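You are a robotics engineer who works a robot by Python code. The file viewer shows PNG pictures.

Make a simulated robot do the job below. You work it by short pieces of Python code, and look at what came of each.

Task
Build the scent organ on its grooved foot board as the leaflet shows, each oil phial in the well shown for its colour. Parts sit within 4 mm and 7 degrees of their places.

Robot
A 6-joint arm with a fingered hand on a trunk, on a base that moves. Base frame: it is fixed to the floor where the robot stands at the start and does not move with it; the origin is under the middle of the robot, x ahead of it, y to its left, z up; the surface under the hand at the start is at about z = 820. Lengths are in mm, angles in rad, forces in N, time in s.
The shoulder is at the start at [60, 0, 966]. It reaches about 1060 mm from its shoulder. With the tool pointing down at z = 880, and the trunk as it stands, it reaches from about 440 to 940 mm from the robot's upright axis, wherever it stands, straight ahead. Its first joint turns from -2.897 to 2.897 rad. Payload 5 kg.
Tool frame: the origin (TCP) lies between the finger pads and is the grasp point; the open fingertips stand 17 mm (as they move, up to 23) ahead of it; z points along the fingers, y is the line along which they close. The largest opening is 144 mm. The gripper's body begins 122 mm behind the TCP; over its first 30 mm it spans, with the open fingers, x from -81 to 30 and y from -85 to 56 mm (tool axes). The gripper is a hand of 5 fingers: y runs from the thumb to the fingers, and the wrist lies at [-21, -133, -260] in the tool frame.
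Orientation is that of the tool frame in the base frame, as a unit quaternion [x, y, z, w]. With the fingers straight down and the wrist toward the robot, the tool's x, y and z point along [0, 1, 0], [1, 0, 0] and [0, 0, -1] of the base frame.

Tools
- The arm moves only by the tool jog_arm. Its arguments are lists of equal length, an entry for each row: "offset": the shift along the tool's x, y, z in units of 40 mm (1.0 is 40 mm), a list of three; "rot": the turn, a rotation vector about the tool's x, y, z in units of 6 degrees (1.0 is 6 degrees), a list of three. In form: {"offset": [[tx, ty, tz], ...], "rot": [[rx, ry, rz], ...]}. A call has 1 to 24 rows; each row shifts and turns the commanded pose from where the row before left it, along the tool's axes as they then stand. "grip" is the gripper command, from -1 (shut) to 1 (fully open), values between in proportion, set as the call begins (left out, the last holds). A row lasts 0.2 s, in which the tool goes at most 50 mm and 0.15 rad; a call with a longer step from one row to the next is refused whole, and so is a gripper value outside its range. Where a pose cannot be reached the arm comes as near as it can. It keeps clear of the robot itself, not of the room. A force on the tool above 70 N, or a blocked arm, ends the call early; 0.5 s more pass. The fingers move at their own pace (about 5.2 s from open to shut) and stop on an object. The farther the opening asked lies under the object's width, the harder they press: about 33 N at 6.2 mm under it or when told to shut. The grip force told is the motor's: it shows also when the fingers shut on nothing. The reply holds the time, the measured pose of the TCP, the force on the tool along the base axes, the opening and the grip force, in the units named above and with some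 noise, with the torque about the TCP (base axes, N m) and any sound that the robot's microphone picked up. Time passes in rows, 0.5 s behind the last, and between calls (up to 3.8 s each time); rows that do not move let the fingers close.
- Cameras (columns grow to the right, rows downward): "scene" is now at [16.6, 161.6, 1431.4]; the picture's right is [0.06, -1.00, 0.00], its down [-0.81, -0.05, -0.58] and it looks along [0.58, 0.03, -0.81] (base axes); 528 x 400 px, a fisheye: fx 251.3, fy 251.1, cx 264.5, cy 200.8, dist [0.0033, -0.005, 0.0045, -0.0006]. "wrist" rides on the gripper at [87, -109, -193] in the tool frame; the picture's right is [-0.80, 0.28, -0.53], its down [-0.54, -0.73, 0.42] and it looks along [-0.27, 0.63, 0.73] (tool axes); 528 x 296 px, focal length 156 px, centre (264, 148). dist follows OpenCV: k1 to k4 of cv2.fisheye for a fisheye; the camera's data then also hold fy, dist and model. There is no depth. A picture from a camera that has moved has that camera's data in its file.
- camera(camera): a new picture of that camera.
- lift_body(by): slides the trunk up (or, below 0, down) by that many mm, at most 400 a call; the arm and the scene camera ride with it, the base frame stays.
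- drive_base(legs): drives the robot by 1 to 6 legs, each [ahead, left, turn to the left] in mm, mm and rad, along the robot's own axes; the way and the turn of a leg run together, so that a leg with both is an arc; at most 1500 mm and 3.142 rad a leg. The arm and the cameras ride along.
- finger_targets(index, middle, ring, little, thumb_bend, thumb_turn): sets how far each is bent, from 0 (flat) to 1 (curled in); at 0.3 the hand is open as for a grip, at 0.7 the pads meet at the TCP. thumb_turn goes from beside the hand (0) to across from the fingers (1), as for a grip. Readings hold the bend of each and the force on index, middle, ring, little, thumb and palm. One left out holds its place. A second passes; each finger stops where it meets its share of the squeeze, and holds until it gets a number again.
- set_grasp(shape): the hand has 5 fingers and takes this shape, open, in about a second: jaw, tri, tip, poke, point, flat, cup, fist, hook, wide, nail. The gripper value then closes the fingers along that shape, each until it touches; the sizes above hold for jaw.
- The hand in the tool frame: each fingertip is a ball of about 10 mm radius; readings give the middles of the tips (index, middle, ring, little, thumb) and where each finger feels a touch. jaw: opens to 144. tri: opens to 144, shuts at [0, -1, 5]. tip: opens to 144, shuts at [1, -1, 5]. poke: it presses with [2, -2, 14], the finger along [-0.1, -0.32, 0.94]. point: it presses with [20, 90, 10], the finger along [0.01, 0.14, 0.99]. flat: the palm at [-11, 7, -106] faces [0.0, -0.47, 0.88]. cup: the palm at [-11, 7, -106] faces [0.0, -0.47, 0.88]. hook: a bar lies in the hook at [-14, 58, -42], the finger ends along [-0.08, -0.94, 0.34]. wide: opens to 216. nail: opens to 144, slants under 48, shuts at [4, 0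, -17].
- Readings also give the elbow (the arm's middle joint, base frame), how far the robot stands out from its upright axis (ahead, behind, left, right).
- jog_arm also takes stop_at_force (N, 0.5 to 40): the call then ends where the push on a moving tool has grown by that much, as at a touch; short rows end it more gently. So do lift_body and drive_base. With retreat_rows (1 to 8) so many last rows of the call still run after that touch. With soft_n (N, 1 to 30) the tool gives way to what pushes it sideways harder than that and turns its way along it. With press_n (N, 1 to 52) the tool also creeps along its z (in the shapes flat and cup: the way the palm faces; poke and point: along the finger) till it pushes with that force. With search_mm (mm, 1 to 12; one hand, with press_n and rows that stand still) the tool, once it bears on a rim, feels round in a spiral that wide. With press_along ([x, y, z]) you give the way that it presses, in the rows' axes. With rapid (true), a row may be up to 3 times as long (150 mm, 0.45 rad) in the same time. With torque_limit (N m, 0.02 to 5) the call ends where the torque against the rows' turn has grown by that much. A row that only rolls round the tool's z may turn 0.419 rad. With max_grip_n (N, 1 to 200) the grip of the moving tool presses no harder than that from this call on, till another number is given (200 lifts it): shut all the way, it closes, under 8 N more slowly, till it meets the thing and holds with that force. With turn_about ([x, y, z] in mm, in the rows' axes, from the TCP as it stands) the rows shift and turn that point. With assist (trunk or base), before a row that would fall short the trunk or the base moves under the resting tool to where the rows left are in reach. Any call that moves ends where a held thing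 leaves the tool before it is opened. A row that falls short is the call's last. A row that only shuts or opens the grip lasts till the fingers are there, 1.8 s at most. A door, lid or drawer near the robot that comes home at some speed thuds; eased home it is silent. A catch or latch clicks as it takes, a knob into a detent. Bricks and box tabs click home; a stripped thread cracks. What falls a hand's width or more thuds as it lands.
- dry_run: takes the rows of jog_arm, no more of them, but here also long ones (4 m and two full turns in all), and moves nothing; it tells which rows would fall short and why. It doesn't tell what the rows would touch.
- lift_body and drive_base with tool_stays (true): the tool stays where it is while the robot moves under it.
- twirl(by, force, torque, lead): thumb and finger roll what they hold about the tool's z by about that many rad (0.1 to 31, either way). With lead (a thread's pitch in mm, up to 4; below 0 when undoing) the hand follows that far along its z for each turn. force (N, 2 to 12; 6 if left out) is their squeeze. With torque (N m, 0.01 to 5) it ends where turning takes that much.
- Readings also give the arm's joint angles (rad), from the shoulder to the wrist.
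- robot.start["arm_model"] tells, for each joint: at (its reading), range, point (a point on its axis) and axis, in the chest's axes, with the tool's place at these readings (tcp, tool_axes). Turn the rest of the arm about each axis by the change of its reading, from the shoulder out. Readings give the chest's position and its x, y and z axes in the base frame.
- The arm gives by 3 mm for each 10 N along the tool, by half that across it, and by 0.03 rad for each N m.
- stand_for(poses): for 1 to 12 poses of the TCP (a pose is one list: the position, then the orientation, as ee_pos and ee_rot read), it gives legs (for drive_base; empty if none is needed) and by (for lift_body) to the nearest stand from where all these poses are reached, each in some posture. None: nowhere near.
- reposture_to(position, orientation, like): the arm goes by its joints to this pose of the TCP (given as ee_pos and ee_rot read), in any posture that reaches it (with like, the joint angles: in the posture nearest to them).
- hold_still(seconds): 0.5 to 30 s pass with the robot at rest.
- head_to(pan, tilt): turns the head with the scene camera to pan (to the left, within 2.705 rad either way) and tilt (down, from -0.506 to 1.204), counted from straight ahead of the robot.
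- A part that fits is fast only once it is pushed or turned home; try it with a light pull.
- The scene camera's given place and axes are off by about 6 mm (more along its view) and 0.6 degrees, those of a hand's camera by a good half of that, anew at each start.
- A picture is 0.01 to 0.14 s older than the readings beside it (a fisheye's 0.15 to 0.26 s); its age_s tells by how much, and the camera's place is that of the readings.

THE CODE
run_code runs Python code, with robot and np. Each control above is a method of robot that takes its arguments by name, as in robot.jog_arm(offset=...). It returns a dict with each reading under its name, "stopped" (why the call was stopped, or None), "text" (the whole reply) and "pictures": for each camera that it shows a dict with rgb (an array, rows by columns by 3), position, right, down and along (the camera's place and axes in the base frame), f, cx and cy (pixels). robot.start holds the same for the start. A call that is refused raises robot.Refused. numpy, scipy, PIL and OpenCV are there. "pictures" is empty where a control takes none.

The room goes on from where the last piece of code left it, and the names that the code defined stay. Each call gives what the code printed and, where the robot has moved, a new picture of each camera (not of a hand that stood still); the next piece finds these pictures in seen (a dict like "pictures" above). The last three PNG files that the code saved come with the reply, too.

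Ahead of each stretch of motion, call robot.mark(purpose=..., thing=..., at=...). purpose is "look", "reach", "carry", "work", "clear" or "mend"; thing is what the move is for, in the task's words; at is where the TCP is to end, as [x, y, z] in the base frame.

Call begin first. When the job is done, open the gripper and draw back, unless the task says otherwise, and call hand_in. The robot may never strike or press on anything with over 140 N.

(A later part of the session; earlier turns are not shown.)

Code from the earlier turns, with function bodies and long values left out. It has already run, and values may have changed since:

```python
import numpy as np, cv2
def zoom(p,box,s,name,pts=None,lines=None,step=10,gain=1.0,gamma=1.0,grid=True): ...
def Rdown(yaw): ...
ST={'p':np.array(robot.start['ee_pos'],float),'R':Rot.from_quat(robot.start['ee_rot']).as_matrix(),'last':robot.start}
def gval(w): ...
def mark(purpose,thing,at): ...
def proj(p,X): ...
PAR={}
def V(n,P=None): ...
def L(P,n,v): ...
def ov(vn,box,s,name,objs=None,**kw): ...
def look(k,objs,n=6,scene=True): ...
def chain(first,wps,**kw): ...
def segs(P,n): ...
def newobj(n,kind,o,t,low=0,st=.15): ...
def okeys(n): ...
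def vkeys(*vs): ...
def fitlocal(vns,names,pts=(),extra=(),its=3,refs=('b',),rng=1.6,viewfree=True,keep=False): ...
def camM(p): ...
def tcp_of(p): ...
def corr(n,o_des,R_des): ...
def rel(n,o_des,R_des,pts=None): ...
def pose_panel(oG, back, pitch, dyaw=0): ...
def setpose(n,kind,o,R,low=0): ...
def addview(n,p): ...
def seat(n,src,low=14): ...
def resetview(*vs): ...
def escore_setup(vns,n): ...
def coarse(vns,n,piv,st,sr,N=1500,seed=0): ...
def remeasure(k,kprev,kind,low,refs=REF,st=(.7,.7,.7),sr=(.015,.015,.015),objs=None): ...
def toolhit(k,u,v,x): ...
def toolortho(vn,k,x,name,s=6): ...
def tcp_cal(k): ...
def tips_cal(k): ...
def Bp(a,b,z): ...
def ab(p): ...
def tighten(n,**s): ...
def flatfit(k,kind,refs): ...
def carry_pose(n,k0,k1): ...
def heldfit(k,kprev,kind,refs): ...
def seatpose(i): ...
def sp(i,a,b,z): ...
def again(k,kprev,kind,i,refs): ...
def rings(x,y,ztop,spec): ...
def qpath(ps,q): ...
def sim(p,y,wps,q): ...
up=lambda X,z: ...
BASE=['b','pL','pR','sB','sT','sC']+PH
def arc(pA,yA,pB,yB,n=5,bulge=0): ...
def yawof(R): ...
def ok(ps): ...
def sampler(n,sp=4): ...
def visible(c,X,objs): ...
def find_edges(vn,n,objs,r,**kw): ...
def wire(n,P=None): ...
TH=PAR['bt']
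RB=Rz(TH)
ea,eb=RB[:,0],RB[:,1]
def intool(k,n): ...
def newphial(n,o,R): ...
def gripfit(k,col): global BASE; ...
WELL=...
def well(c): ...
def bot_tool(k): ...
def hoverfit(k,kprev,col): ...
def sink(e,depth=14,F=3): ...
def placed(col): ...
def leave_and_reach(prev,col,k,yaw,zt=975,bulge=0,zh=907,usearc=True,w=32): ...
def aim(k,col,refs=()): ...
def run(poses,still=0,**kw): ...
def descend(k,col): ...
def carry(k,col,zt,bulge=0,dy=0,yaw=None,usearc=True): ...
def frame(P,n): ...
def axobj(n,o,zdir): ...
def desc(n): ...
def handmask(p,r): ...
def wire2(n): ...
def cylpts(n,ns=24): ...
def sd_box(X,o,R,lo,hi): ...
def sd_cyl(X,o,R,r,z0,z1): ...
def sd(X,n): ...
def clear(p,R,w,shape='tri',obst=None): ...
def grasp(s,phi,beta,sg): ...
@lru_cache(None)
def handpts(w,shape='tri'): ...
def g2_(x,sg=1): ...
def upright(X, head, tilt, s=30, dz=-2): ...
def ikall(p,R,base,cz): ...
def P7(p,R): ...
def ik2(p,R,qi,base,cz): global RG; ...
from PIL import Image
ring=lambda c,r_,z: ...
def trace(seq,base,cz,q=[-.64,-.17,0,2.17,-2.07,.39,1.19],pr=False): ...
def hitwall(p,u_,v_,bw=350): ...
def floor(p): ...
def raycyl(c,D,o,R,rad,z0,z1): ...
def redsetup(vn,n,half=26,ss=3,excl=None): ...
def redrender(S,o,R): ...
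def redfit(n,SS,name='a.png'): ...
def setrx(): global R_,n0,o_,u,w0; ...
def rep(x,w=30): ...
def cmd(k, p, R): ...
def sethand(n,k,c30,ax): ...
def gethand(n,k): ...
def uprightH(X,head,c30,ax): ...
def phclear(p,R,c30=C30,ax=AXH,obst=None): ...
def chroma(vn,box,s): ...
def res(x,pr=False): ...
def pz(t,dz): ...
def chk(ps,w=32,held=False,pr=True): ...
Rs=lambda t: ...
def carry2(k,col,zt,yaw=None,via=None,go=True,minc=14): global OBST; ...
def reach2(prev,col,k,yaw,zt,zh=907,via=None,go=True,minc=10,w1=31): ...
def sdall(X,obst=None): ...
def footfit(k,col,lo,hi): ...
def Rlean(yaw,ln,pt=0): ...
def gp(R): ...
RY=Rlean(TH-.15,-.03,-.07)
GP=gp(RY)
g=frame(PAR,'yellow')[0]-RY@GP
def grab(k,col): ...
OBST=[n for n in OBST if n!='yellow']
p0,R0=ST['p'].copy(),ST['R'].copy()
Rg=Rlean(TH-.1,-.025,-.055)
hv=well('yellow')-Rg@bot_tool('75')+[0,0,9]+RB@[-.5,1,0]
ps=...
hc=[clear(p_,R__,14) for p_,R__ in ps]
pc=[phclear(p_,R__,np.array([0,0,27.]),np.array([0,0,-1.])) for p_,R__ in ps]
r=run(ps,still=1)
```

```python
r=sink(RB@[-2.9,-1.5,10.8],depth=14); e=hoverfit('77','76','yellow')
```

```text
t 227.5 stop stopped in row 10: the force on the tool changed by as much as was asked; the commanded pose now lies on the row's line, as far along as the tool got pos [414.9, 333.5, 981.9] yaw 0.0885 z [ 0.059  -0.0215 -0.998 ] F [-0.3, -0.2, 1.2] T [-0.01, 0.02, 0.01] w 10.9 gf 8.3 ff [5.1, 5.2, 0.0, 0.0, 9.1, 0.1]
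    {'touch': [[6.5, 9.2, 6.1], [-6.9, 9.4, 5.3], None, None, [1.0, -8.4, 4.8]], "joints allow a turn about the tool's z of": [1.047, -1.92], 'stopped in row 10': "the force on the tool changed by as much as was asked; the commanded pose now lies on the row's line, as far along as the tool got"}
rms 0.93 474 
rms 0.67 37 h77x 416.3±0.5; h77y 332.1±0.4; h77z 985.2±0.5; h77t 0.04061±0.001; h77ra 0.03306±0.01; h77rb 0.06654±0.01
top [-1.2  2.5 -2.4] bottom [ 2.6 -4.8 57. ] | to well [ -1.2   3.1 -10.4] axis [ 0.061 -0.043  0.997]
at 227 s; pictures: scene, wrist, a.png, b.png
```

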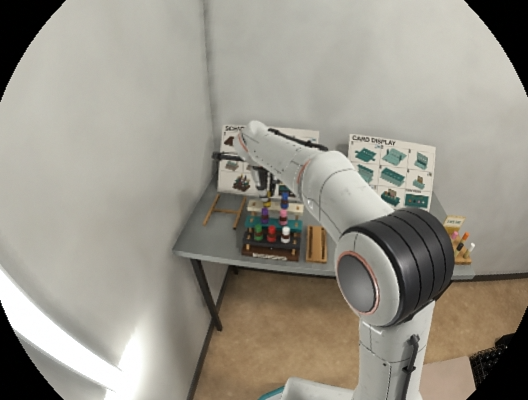

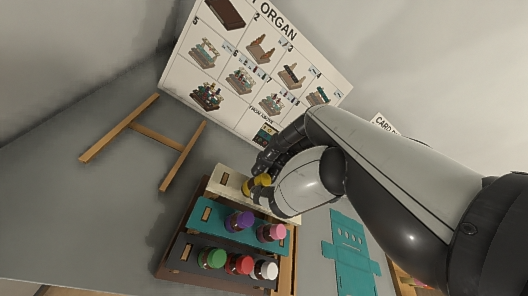

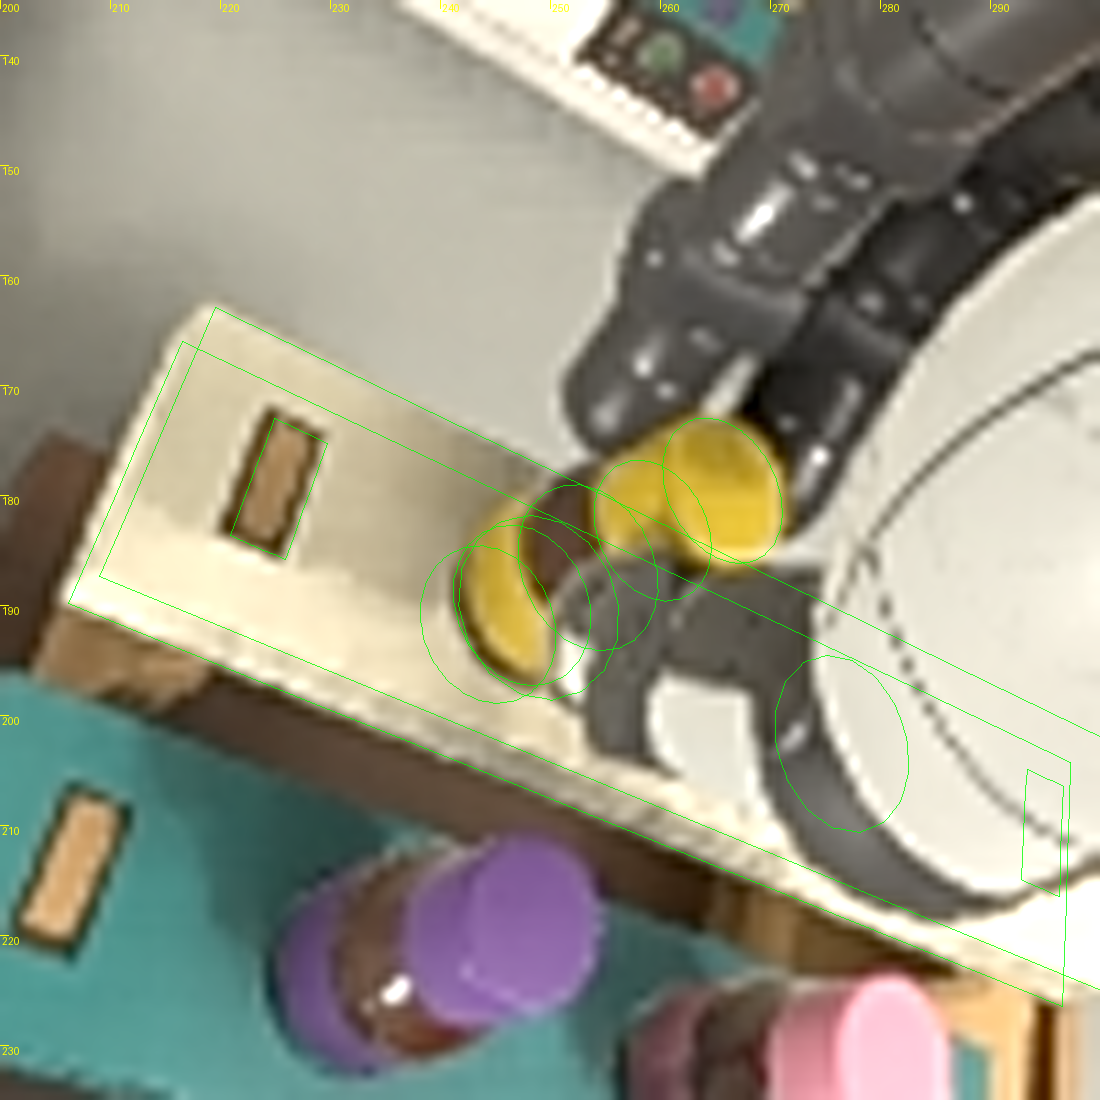

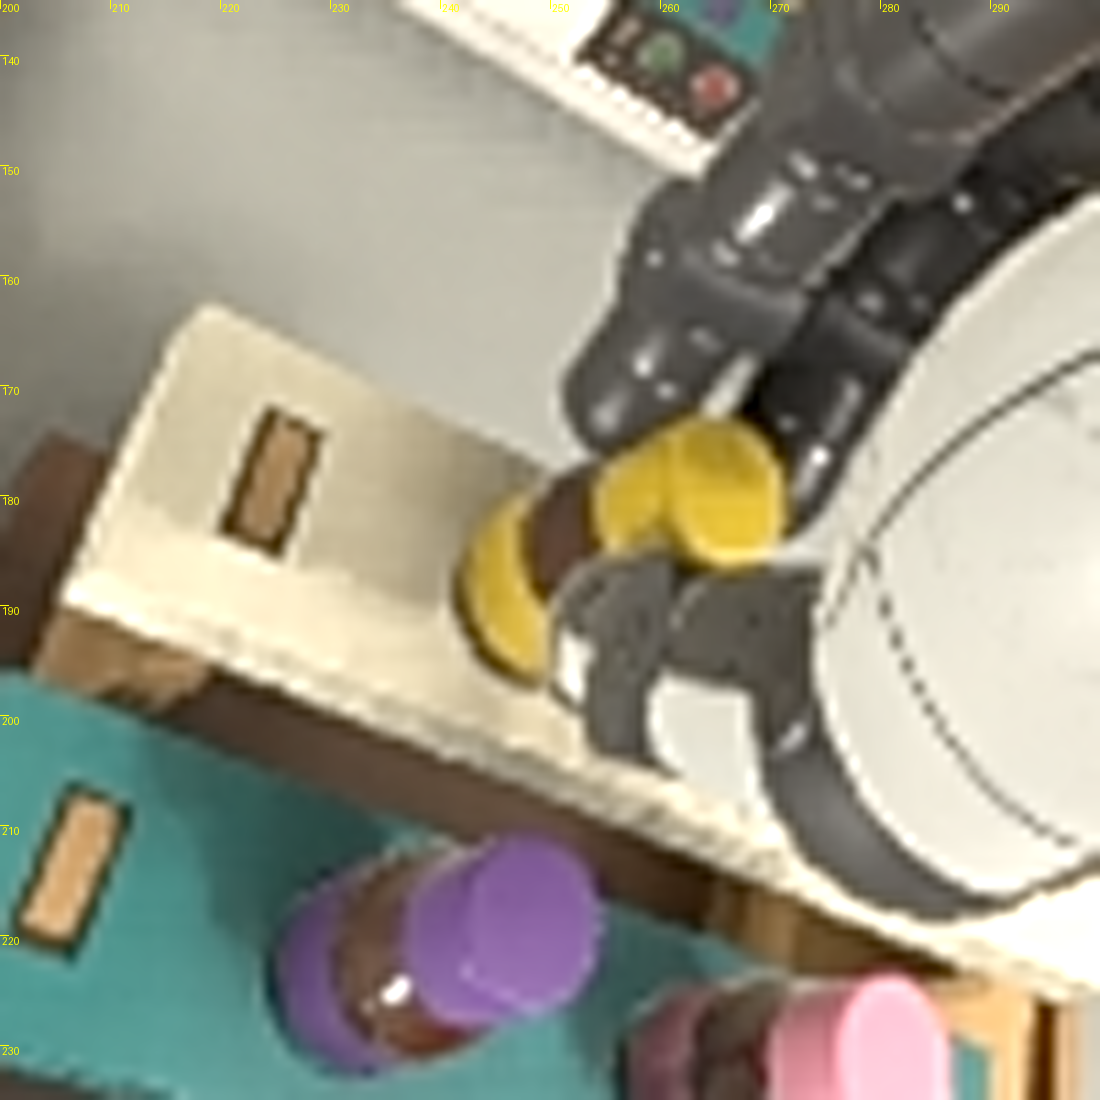

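```python
p0,R0=ST['p'].copy(),ST['R'].copy(); setpose('zyellow','phial',well('yellow')+[0,0,51],np.eye(3)); OBST.append('zyellow')
pe=Bp(-95,-140,1060); Re=Rdown(TH)
ps=chain([(p0+[0,0,h],R0) for h in (6,18)],[(up(p0,1055),R0),(pe,Re)],v=38,w=.13,blend=26)
print([round(clear(p_,R__,32)[0]) for p_,R__ in ps],[round(clear(p_,R__,min(32+8*(i+1),100))[0]) for i,(p_,R__) in enumerate(ps)]); assert ok(ps)
mark('clear','yellow oil phial',pe); r=run([],still=1,grip=gval(31)); placed('yellow'); assert r['width']>24
r=run(ps,still=1,grip=gval(90)); assert not r['stopped']
look('78',BASE,n=16)
zoom(V('W78'),(130,70,290,200),8,'a.png',grid=False,gain=1.15,gamma=.85)
zoom(V('S78'),(228,180,318,268),11,'b.png',grid=False,gain=1.15,gamma=.85)
```

```text
[6, 8, 17, 41, 54, 56, 58, 70, 91, 114, 129, 137] [10, 15, 25, 47, 60, 57, 57, 60, 74, 98, 117, 126]
t 229.2 stop None pos [415.1, 333.5, 981.5] yaw 0.0885 z [ 0.0576 -0.0229 -0.9981] F [-0.3, -1.0, 0.6] T [0.0, 0.01, -0.02] w 30.2 gf 0.0 ff [0.0, 0.0, 0.1, 0.1, 0.0, 0.1]
    {'mean force': [-0.14, -0.21, 0.63], "joints allow a turn about the tool's z of": [1.047, -1.92]}
t 232.3 stop None pos [302.5, 135.2, 1059.6] yaw 0.1941 z [ 0.001   0.0044 -1.    ] F [0.7, 0.7, -0.1] T [-0.01, -0.03, 0.0] w 90.4 gf 0.0 ff [0.0, 0.1, 0.0, 0.0, 0.0, 0.0]
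    {"joints allow a turn about the tool's z of": [1.92, -2.094]}
at 232 s; pictures: scene, wrist, a.png, b.png
```

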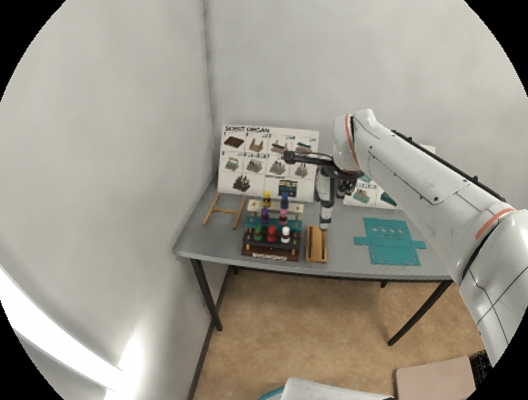

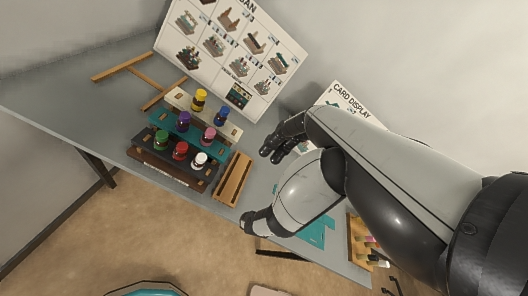

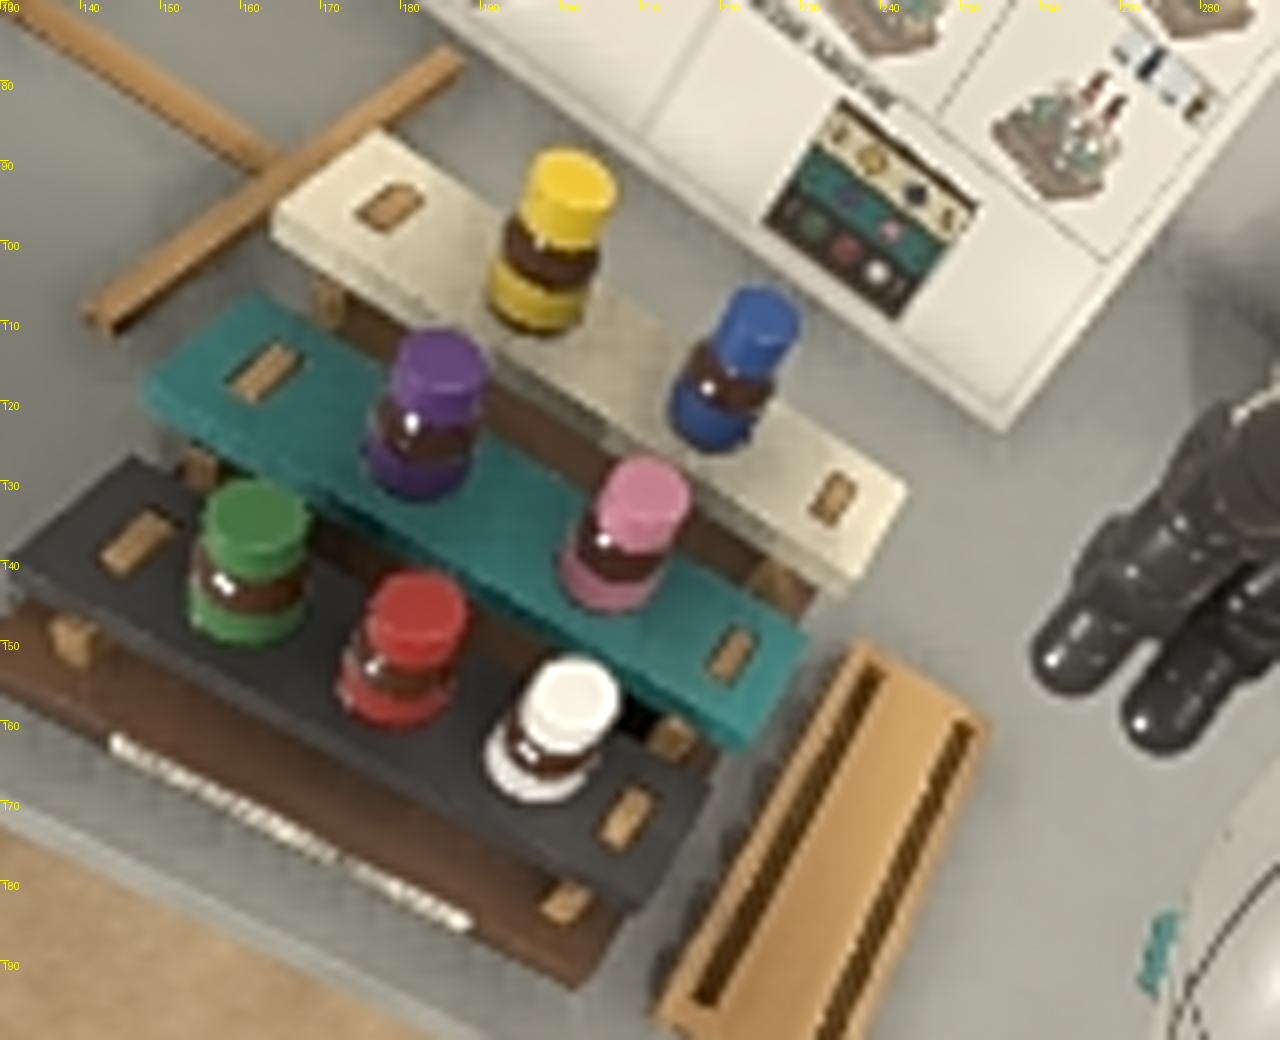

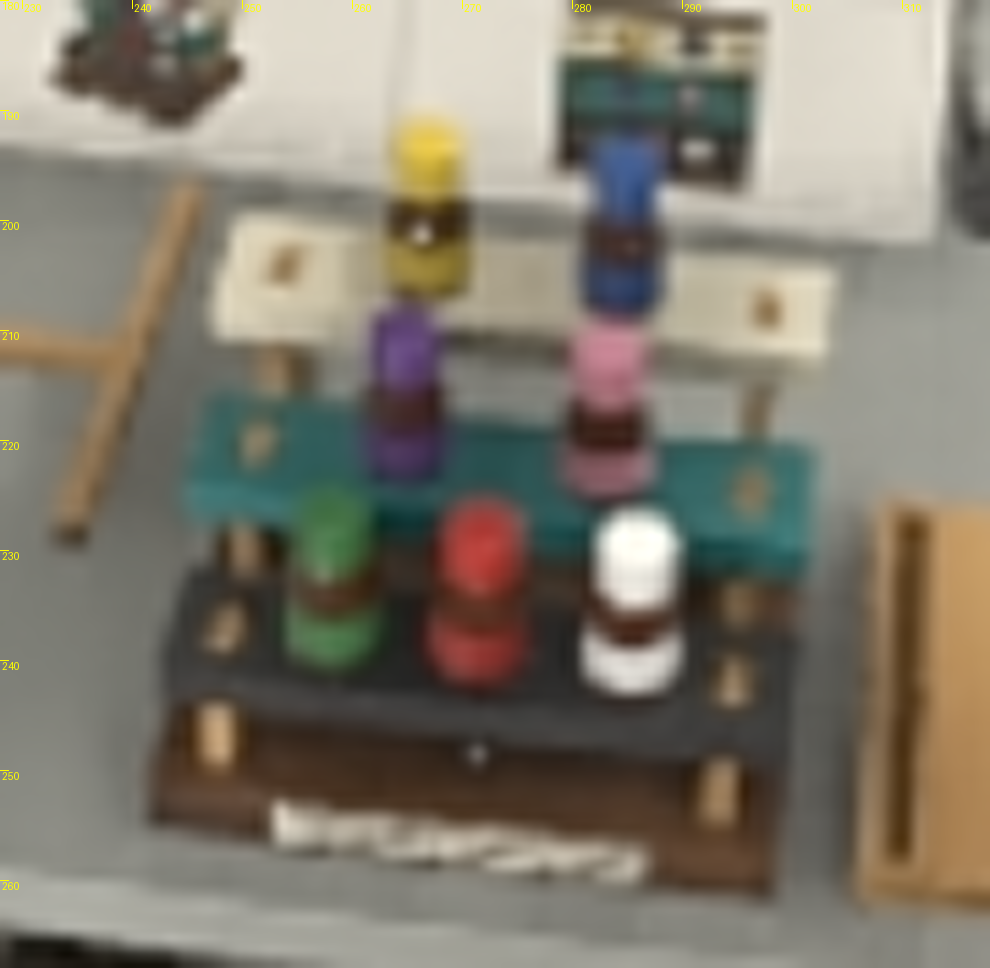

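```python
fitlocal(['W78','S78'],[],refs=['b','sB','sT','sC','pL','pR'],its=3,rng=2)
for c in WELL: setpose('z'+c,'phial',well(c)+[0,0,51],np.eye(3)); tighten('z'+c,t=.001,x=5,y=5,z=5,ra=.15,rb=.15)
ov('W78',(122,78,252,198),9,'a.png',gain=1.1)
for c in WELL:
    n='z'+c; import io,contextlib
    with contextlib.redirect_stdout(io.StringIO()): fitlocal(['W78','S78'],[n],refs=(),viewfree=False,rng=1.5)
    print(c,'middle off by',(RB.T@(L(PAR,n,[0,0,-30])-well(c)-[0,0,21])).round(1),'tilt',np.degrees(np.arccos(frame(PAR,n)[1][2,2])).round(1))
A_,B_=np.meshgrid(np.arange(330,-130,-1.),np.arange(360,-760,-1.),indexing='ij'); Xg=Bp(0,0,825)+A_[...,None]*ea+B_[...,None]*eb
def top(p):
    uv=proj(p,Xg.reshape(-1,3)).reshape(*A_.shape,2).astype(np.float32)-.5
    return np.clip(cv2.remap(np.asarray(p['rgb'],np.float32),uv[...,0],uv[...,1],cv2.INTER_CUBIC),0,255).astype(np.uint8)
Image.fromarray(np.concatenate([top(V('S0')),top(V('S73')),top(V('S78'))],0)).save('b.png')
```

```text
rms 0.73 913 
green middle off by [-0.5 -1.   0.2] tilt 1.5
red middle off by [-1.3 -0.4  2.3] tilt 2.1
white middle off by [-0.8 -0.8  3. ] tilt 1.2
purple middle off by [-2.1 -1.6  1.7] tilt 1.0
pink middle off by [-1.9 -1.5  3. ] tilt 2.3
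yellow middle off by [ 2.6  0.9 -1.5] tilt 1.4
blue middle off by [-2.9  0.5  1.7] tilt 3.3
at 232 s; pictures: a.png, b.png
```

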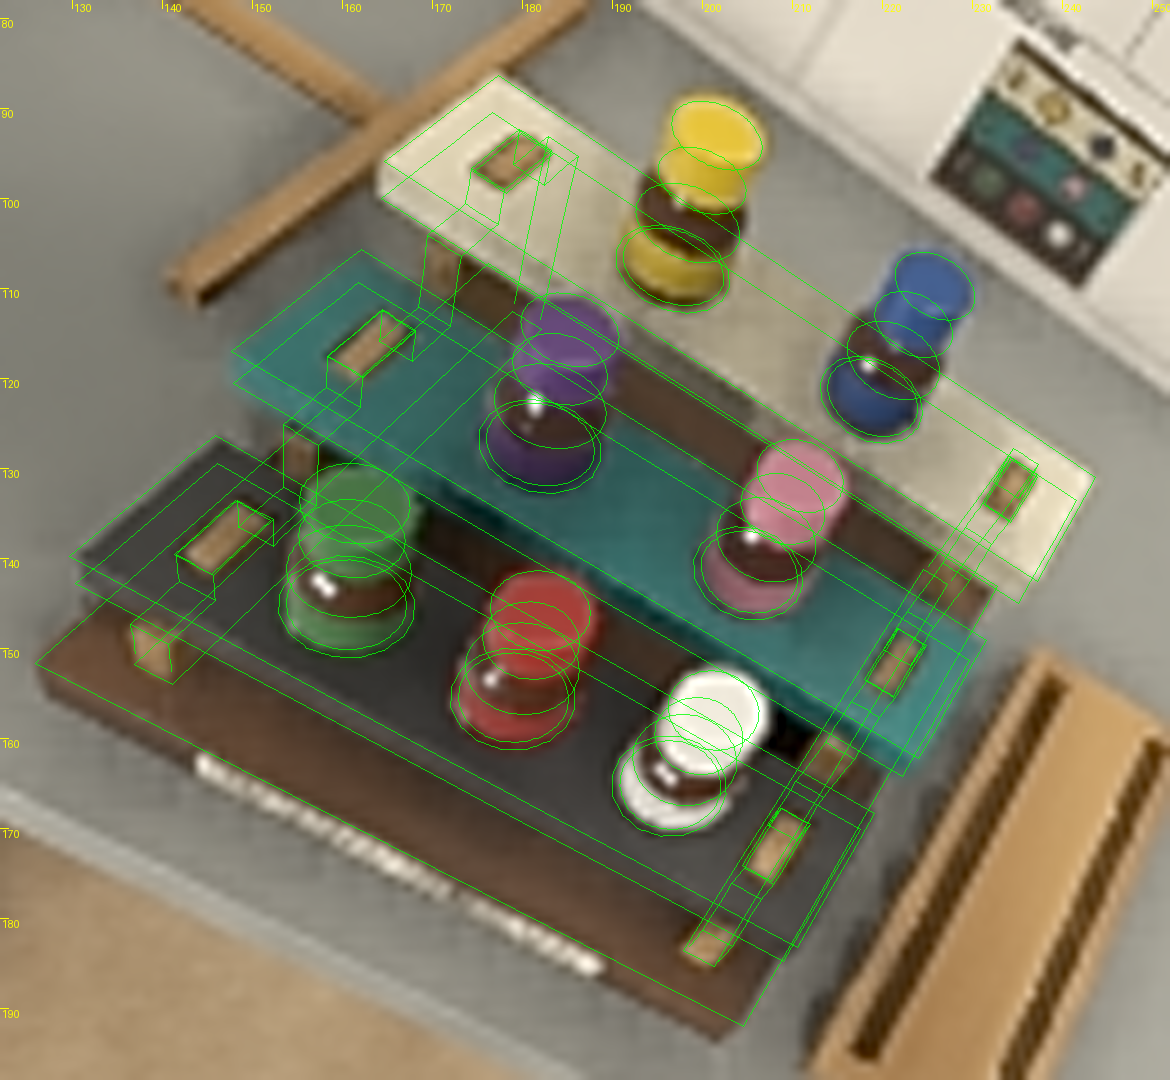

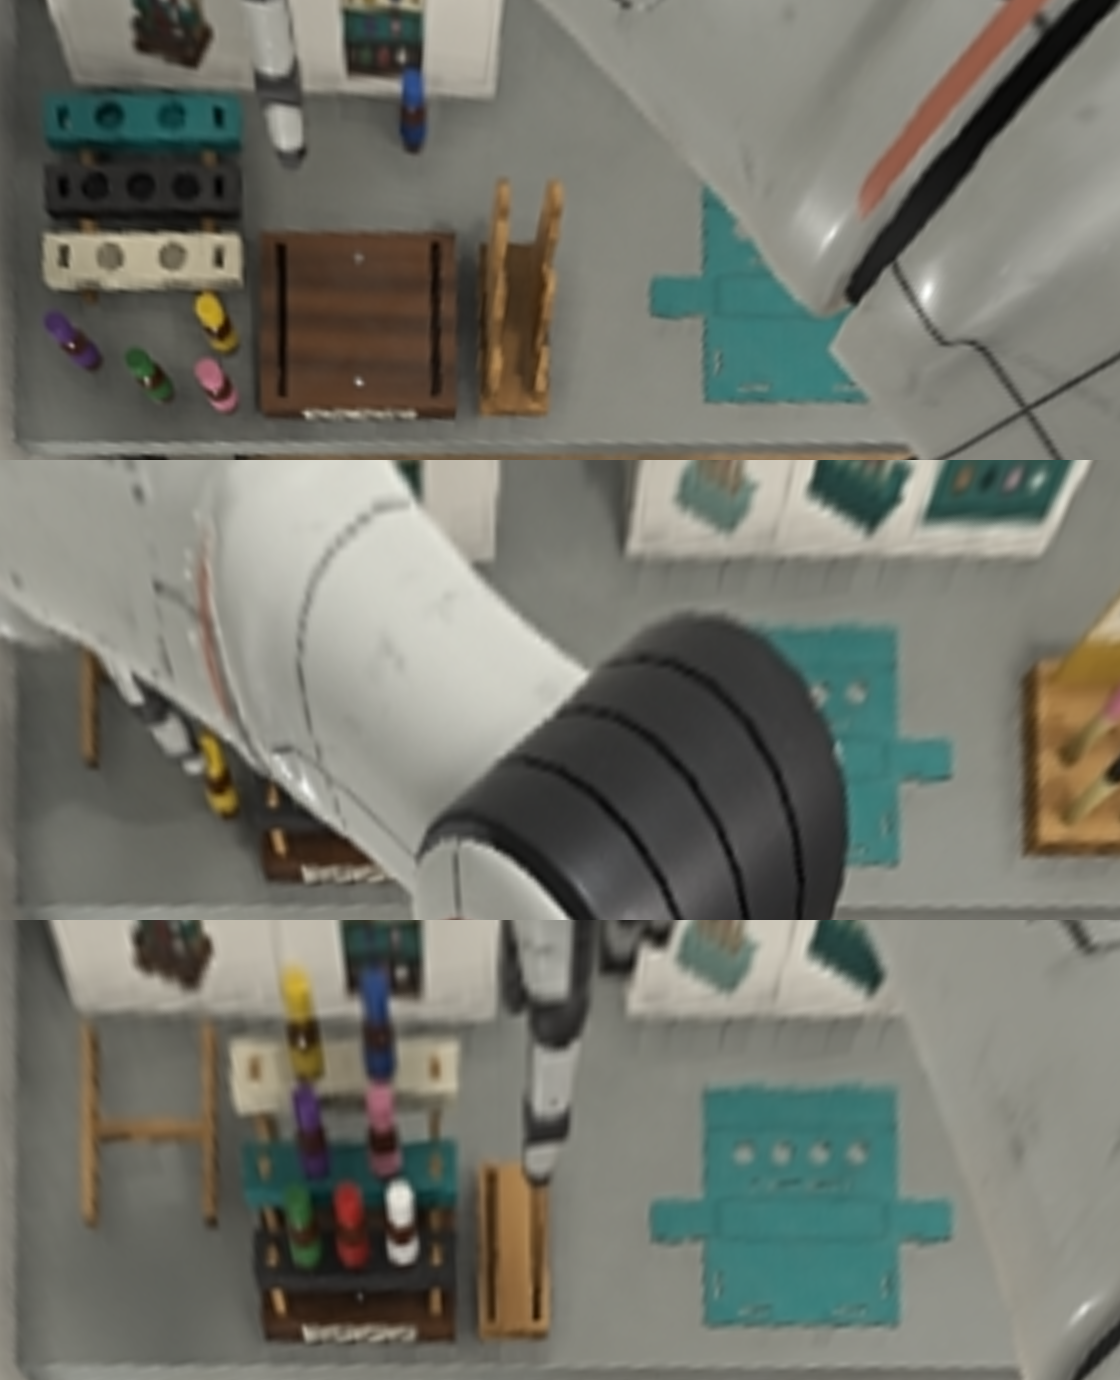

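Request:
hand_in()

```text
Handed in.
```

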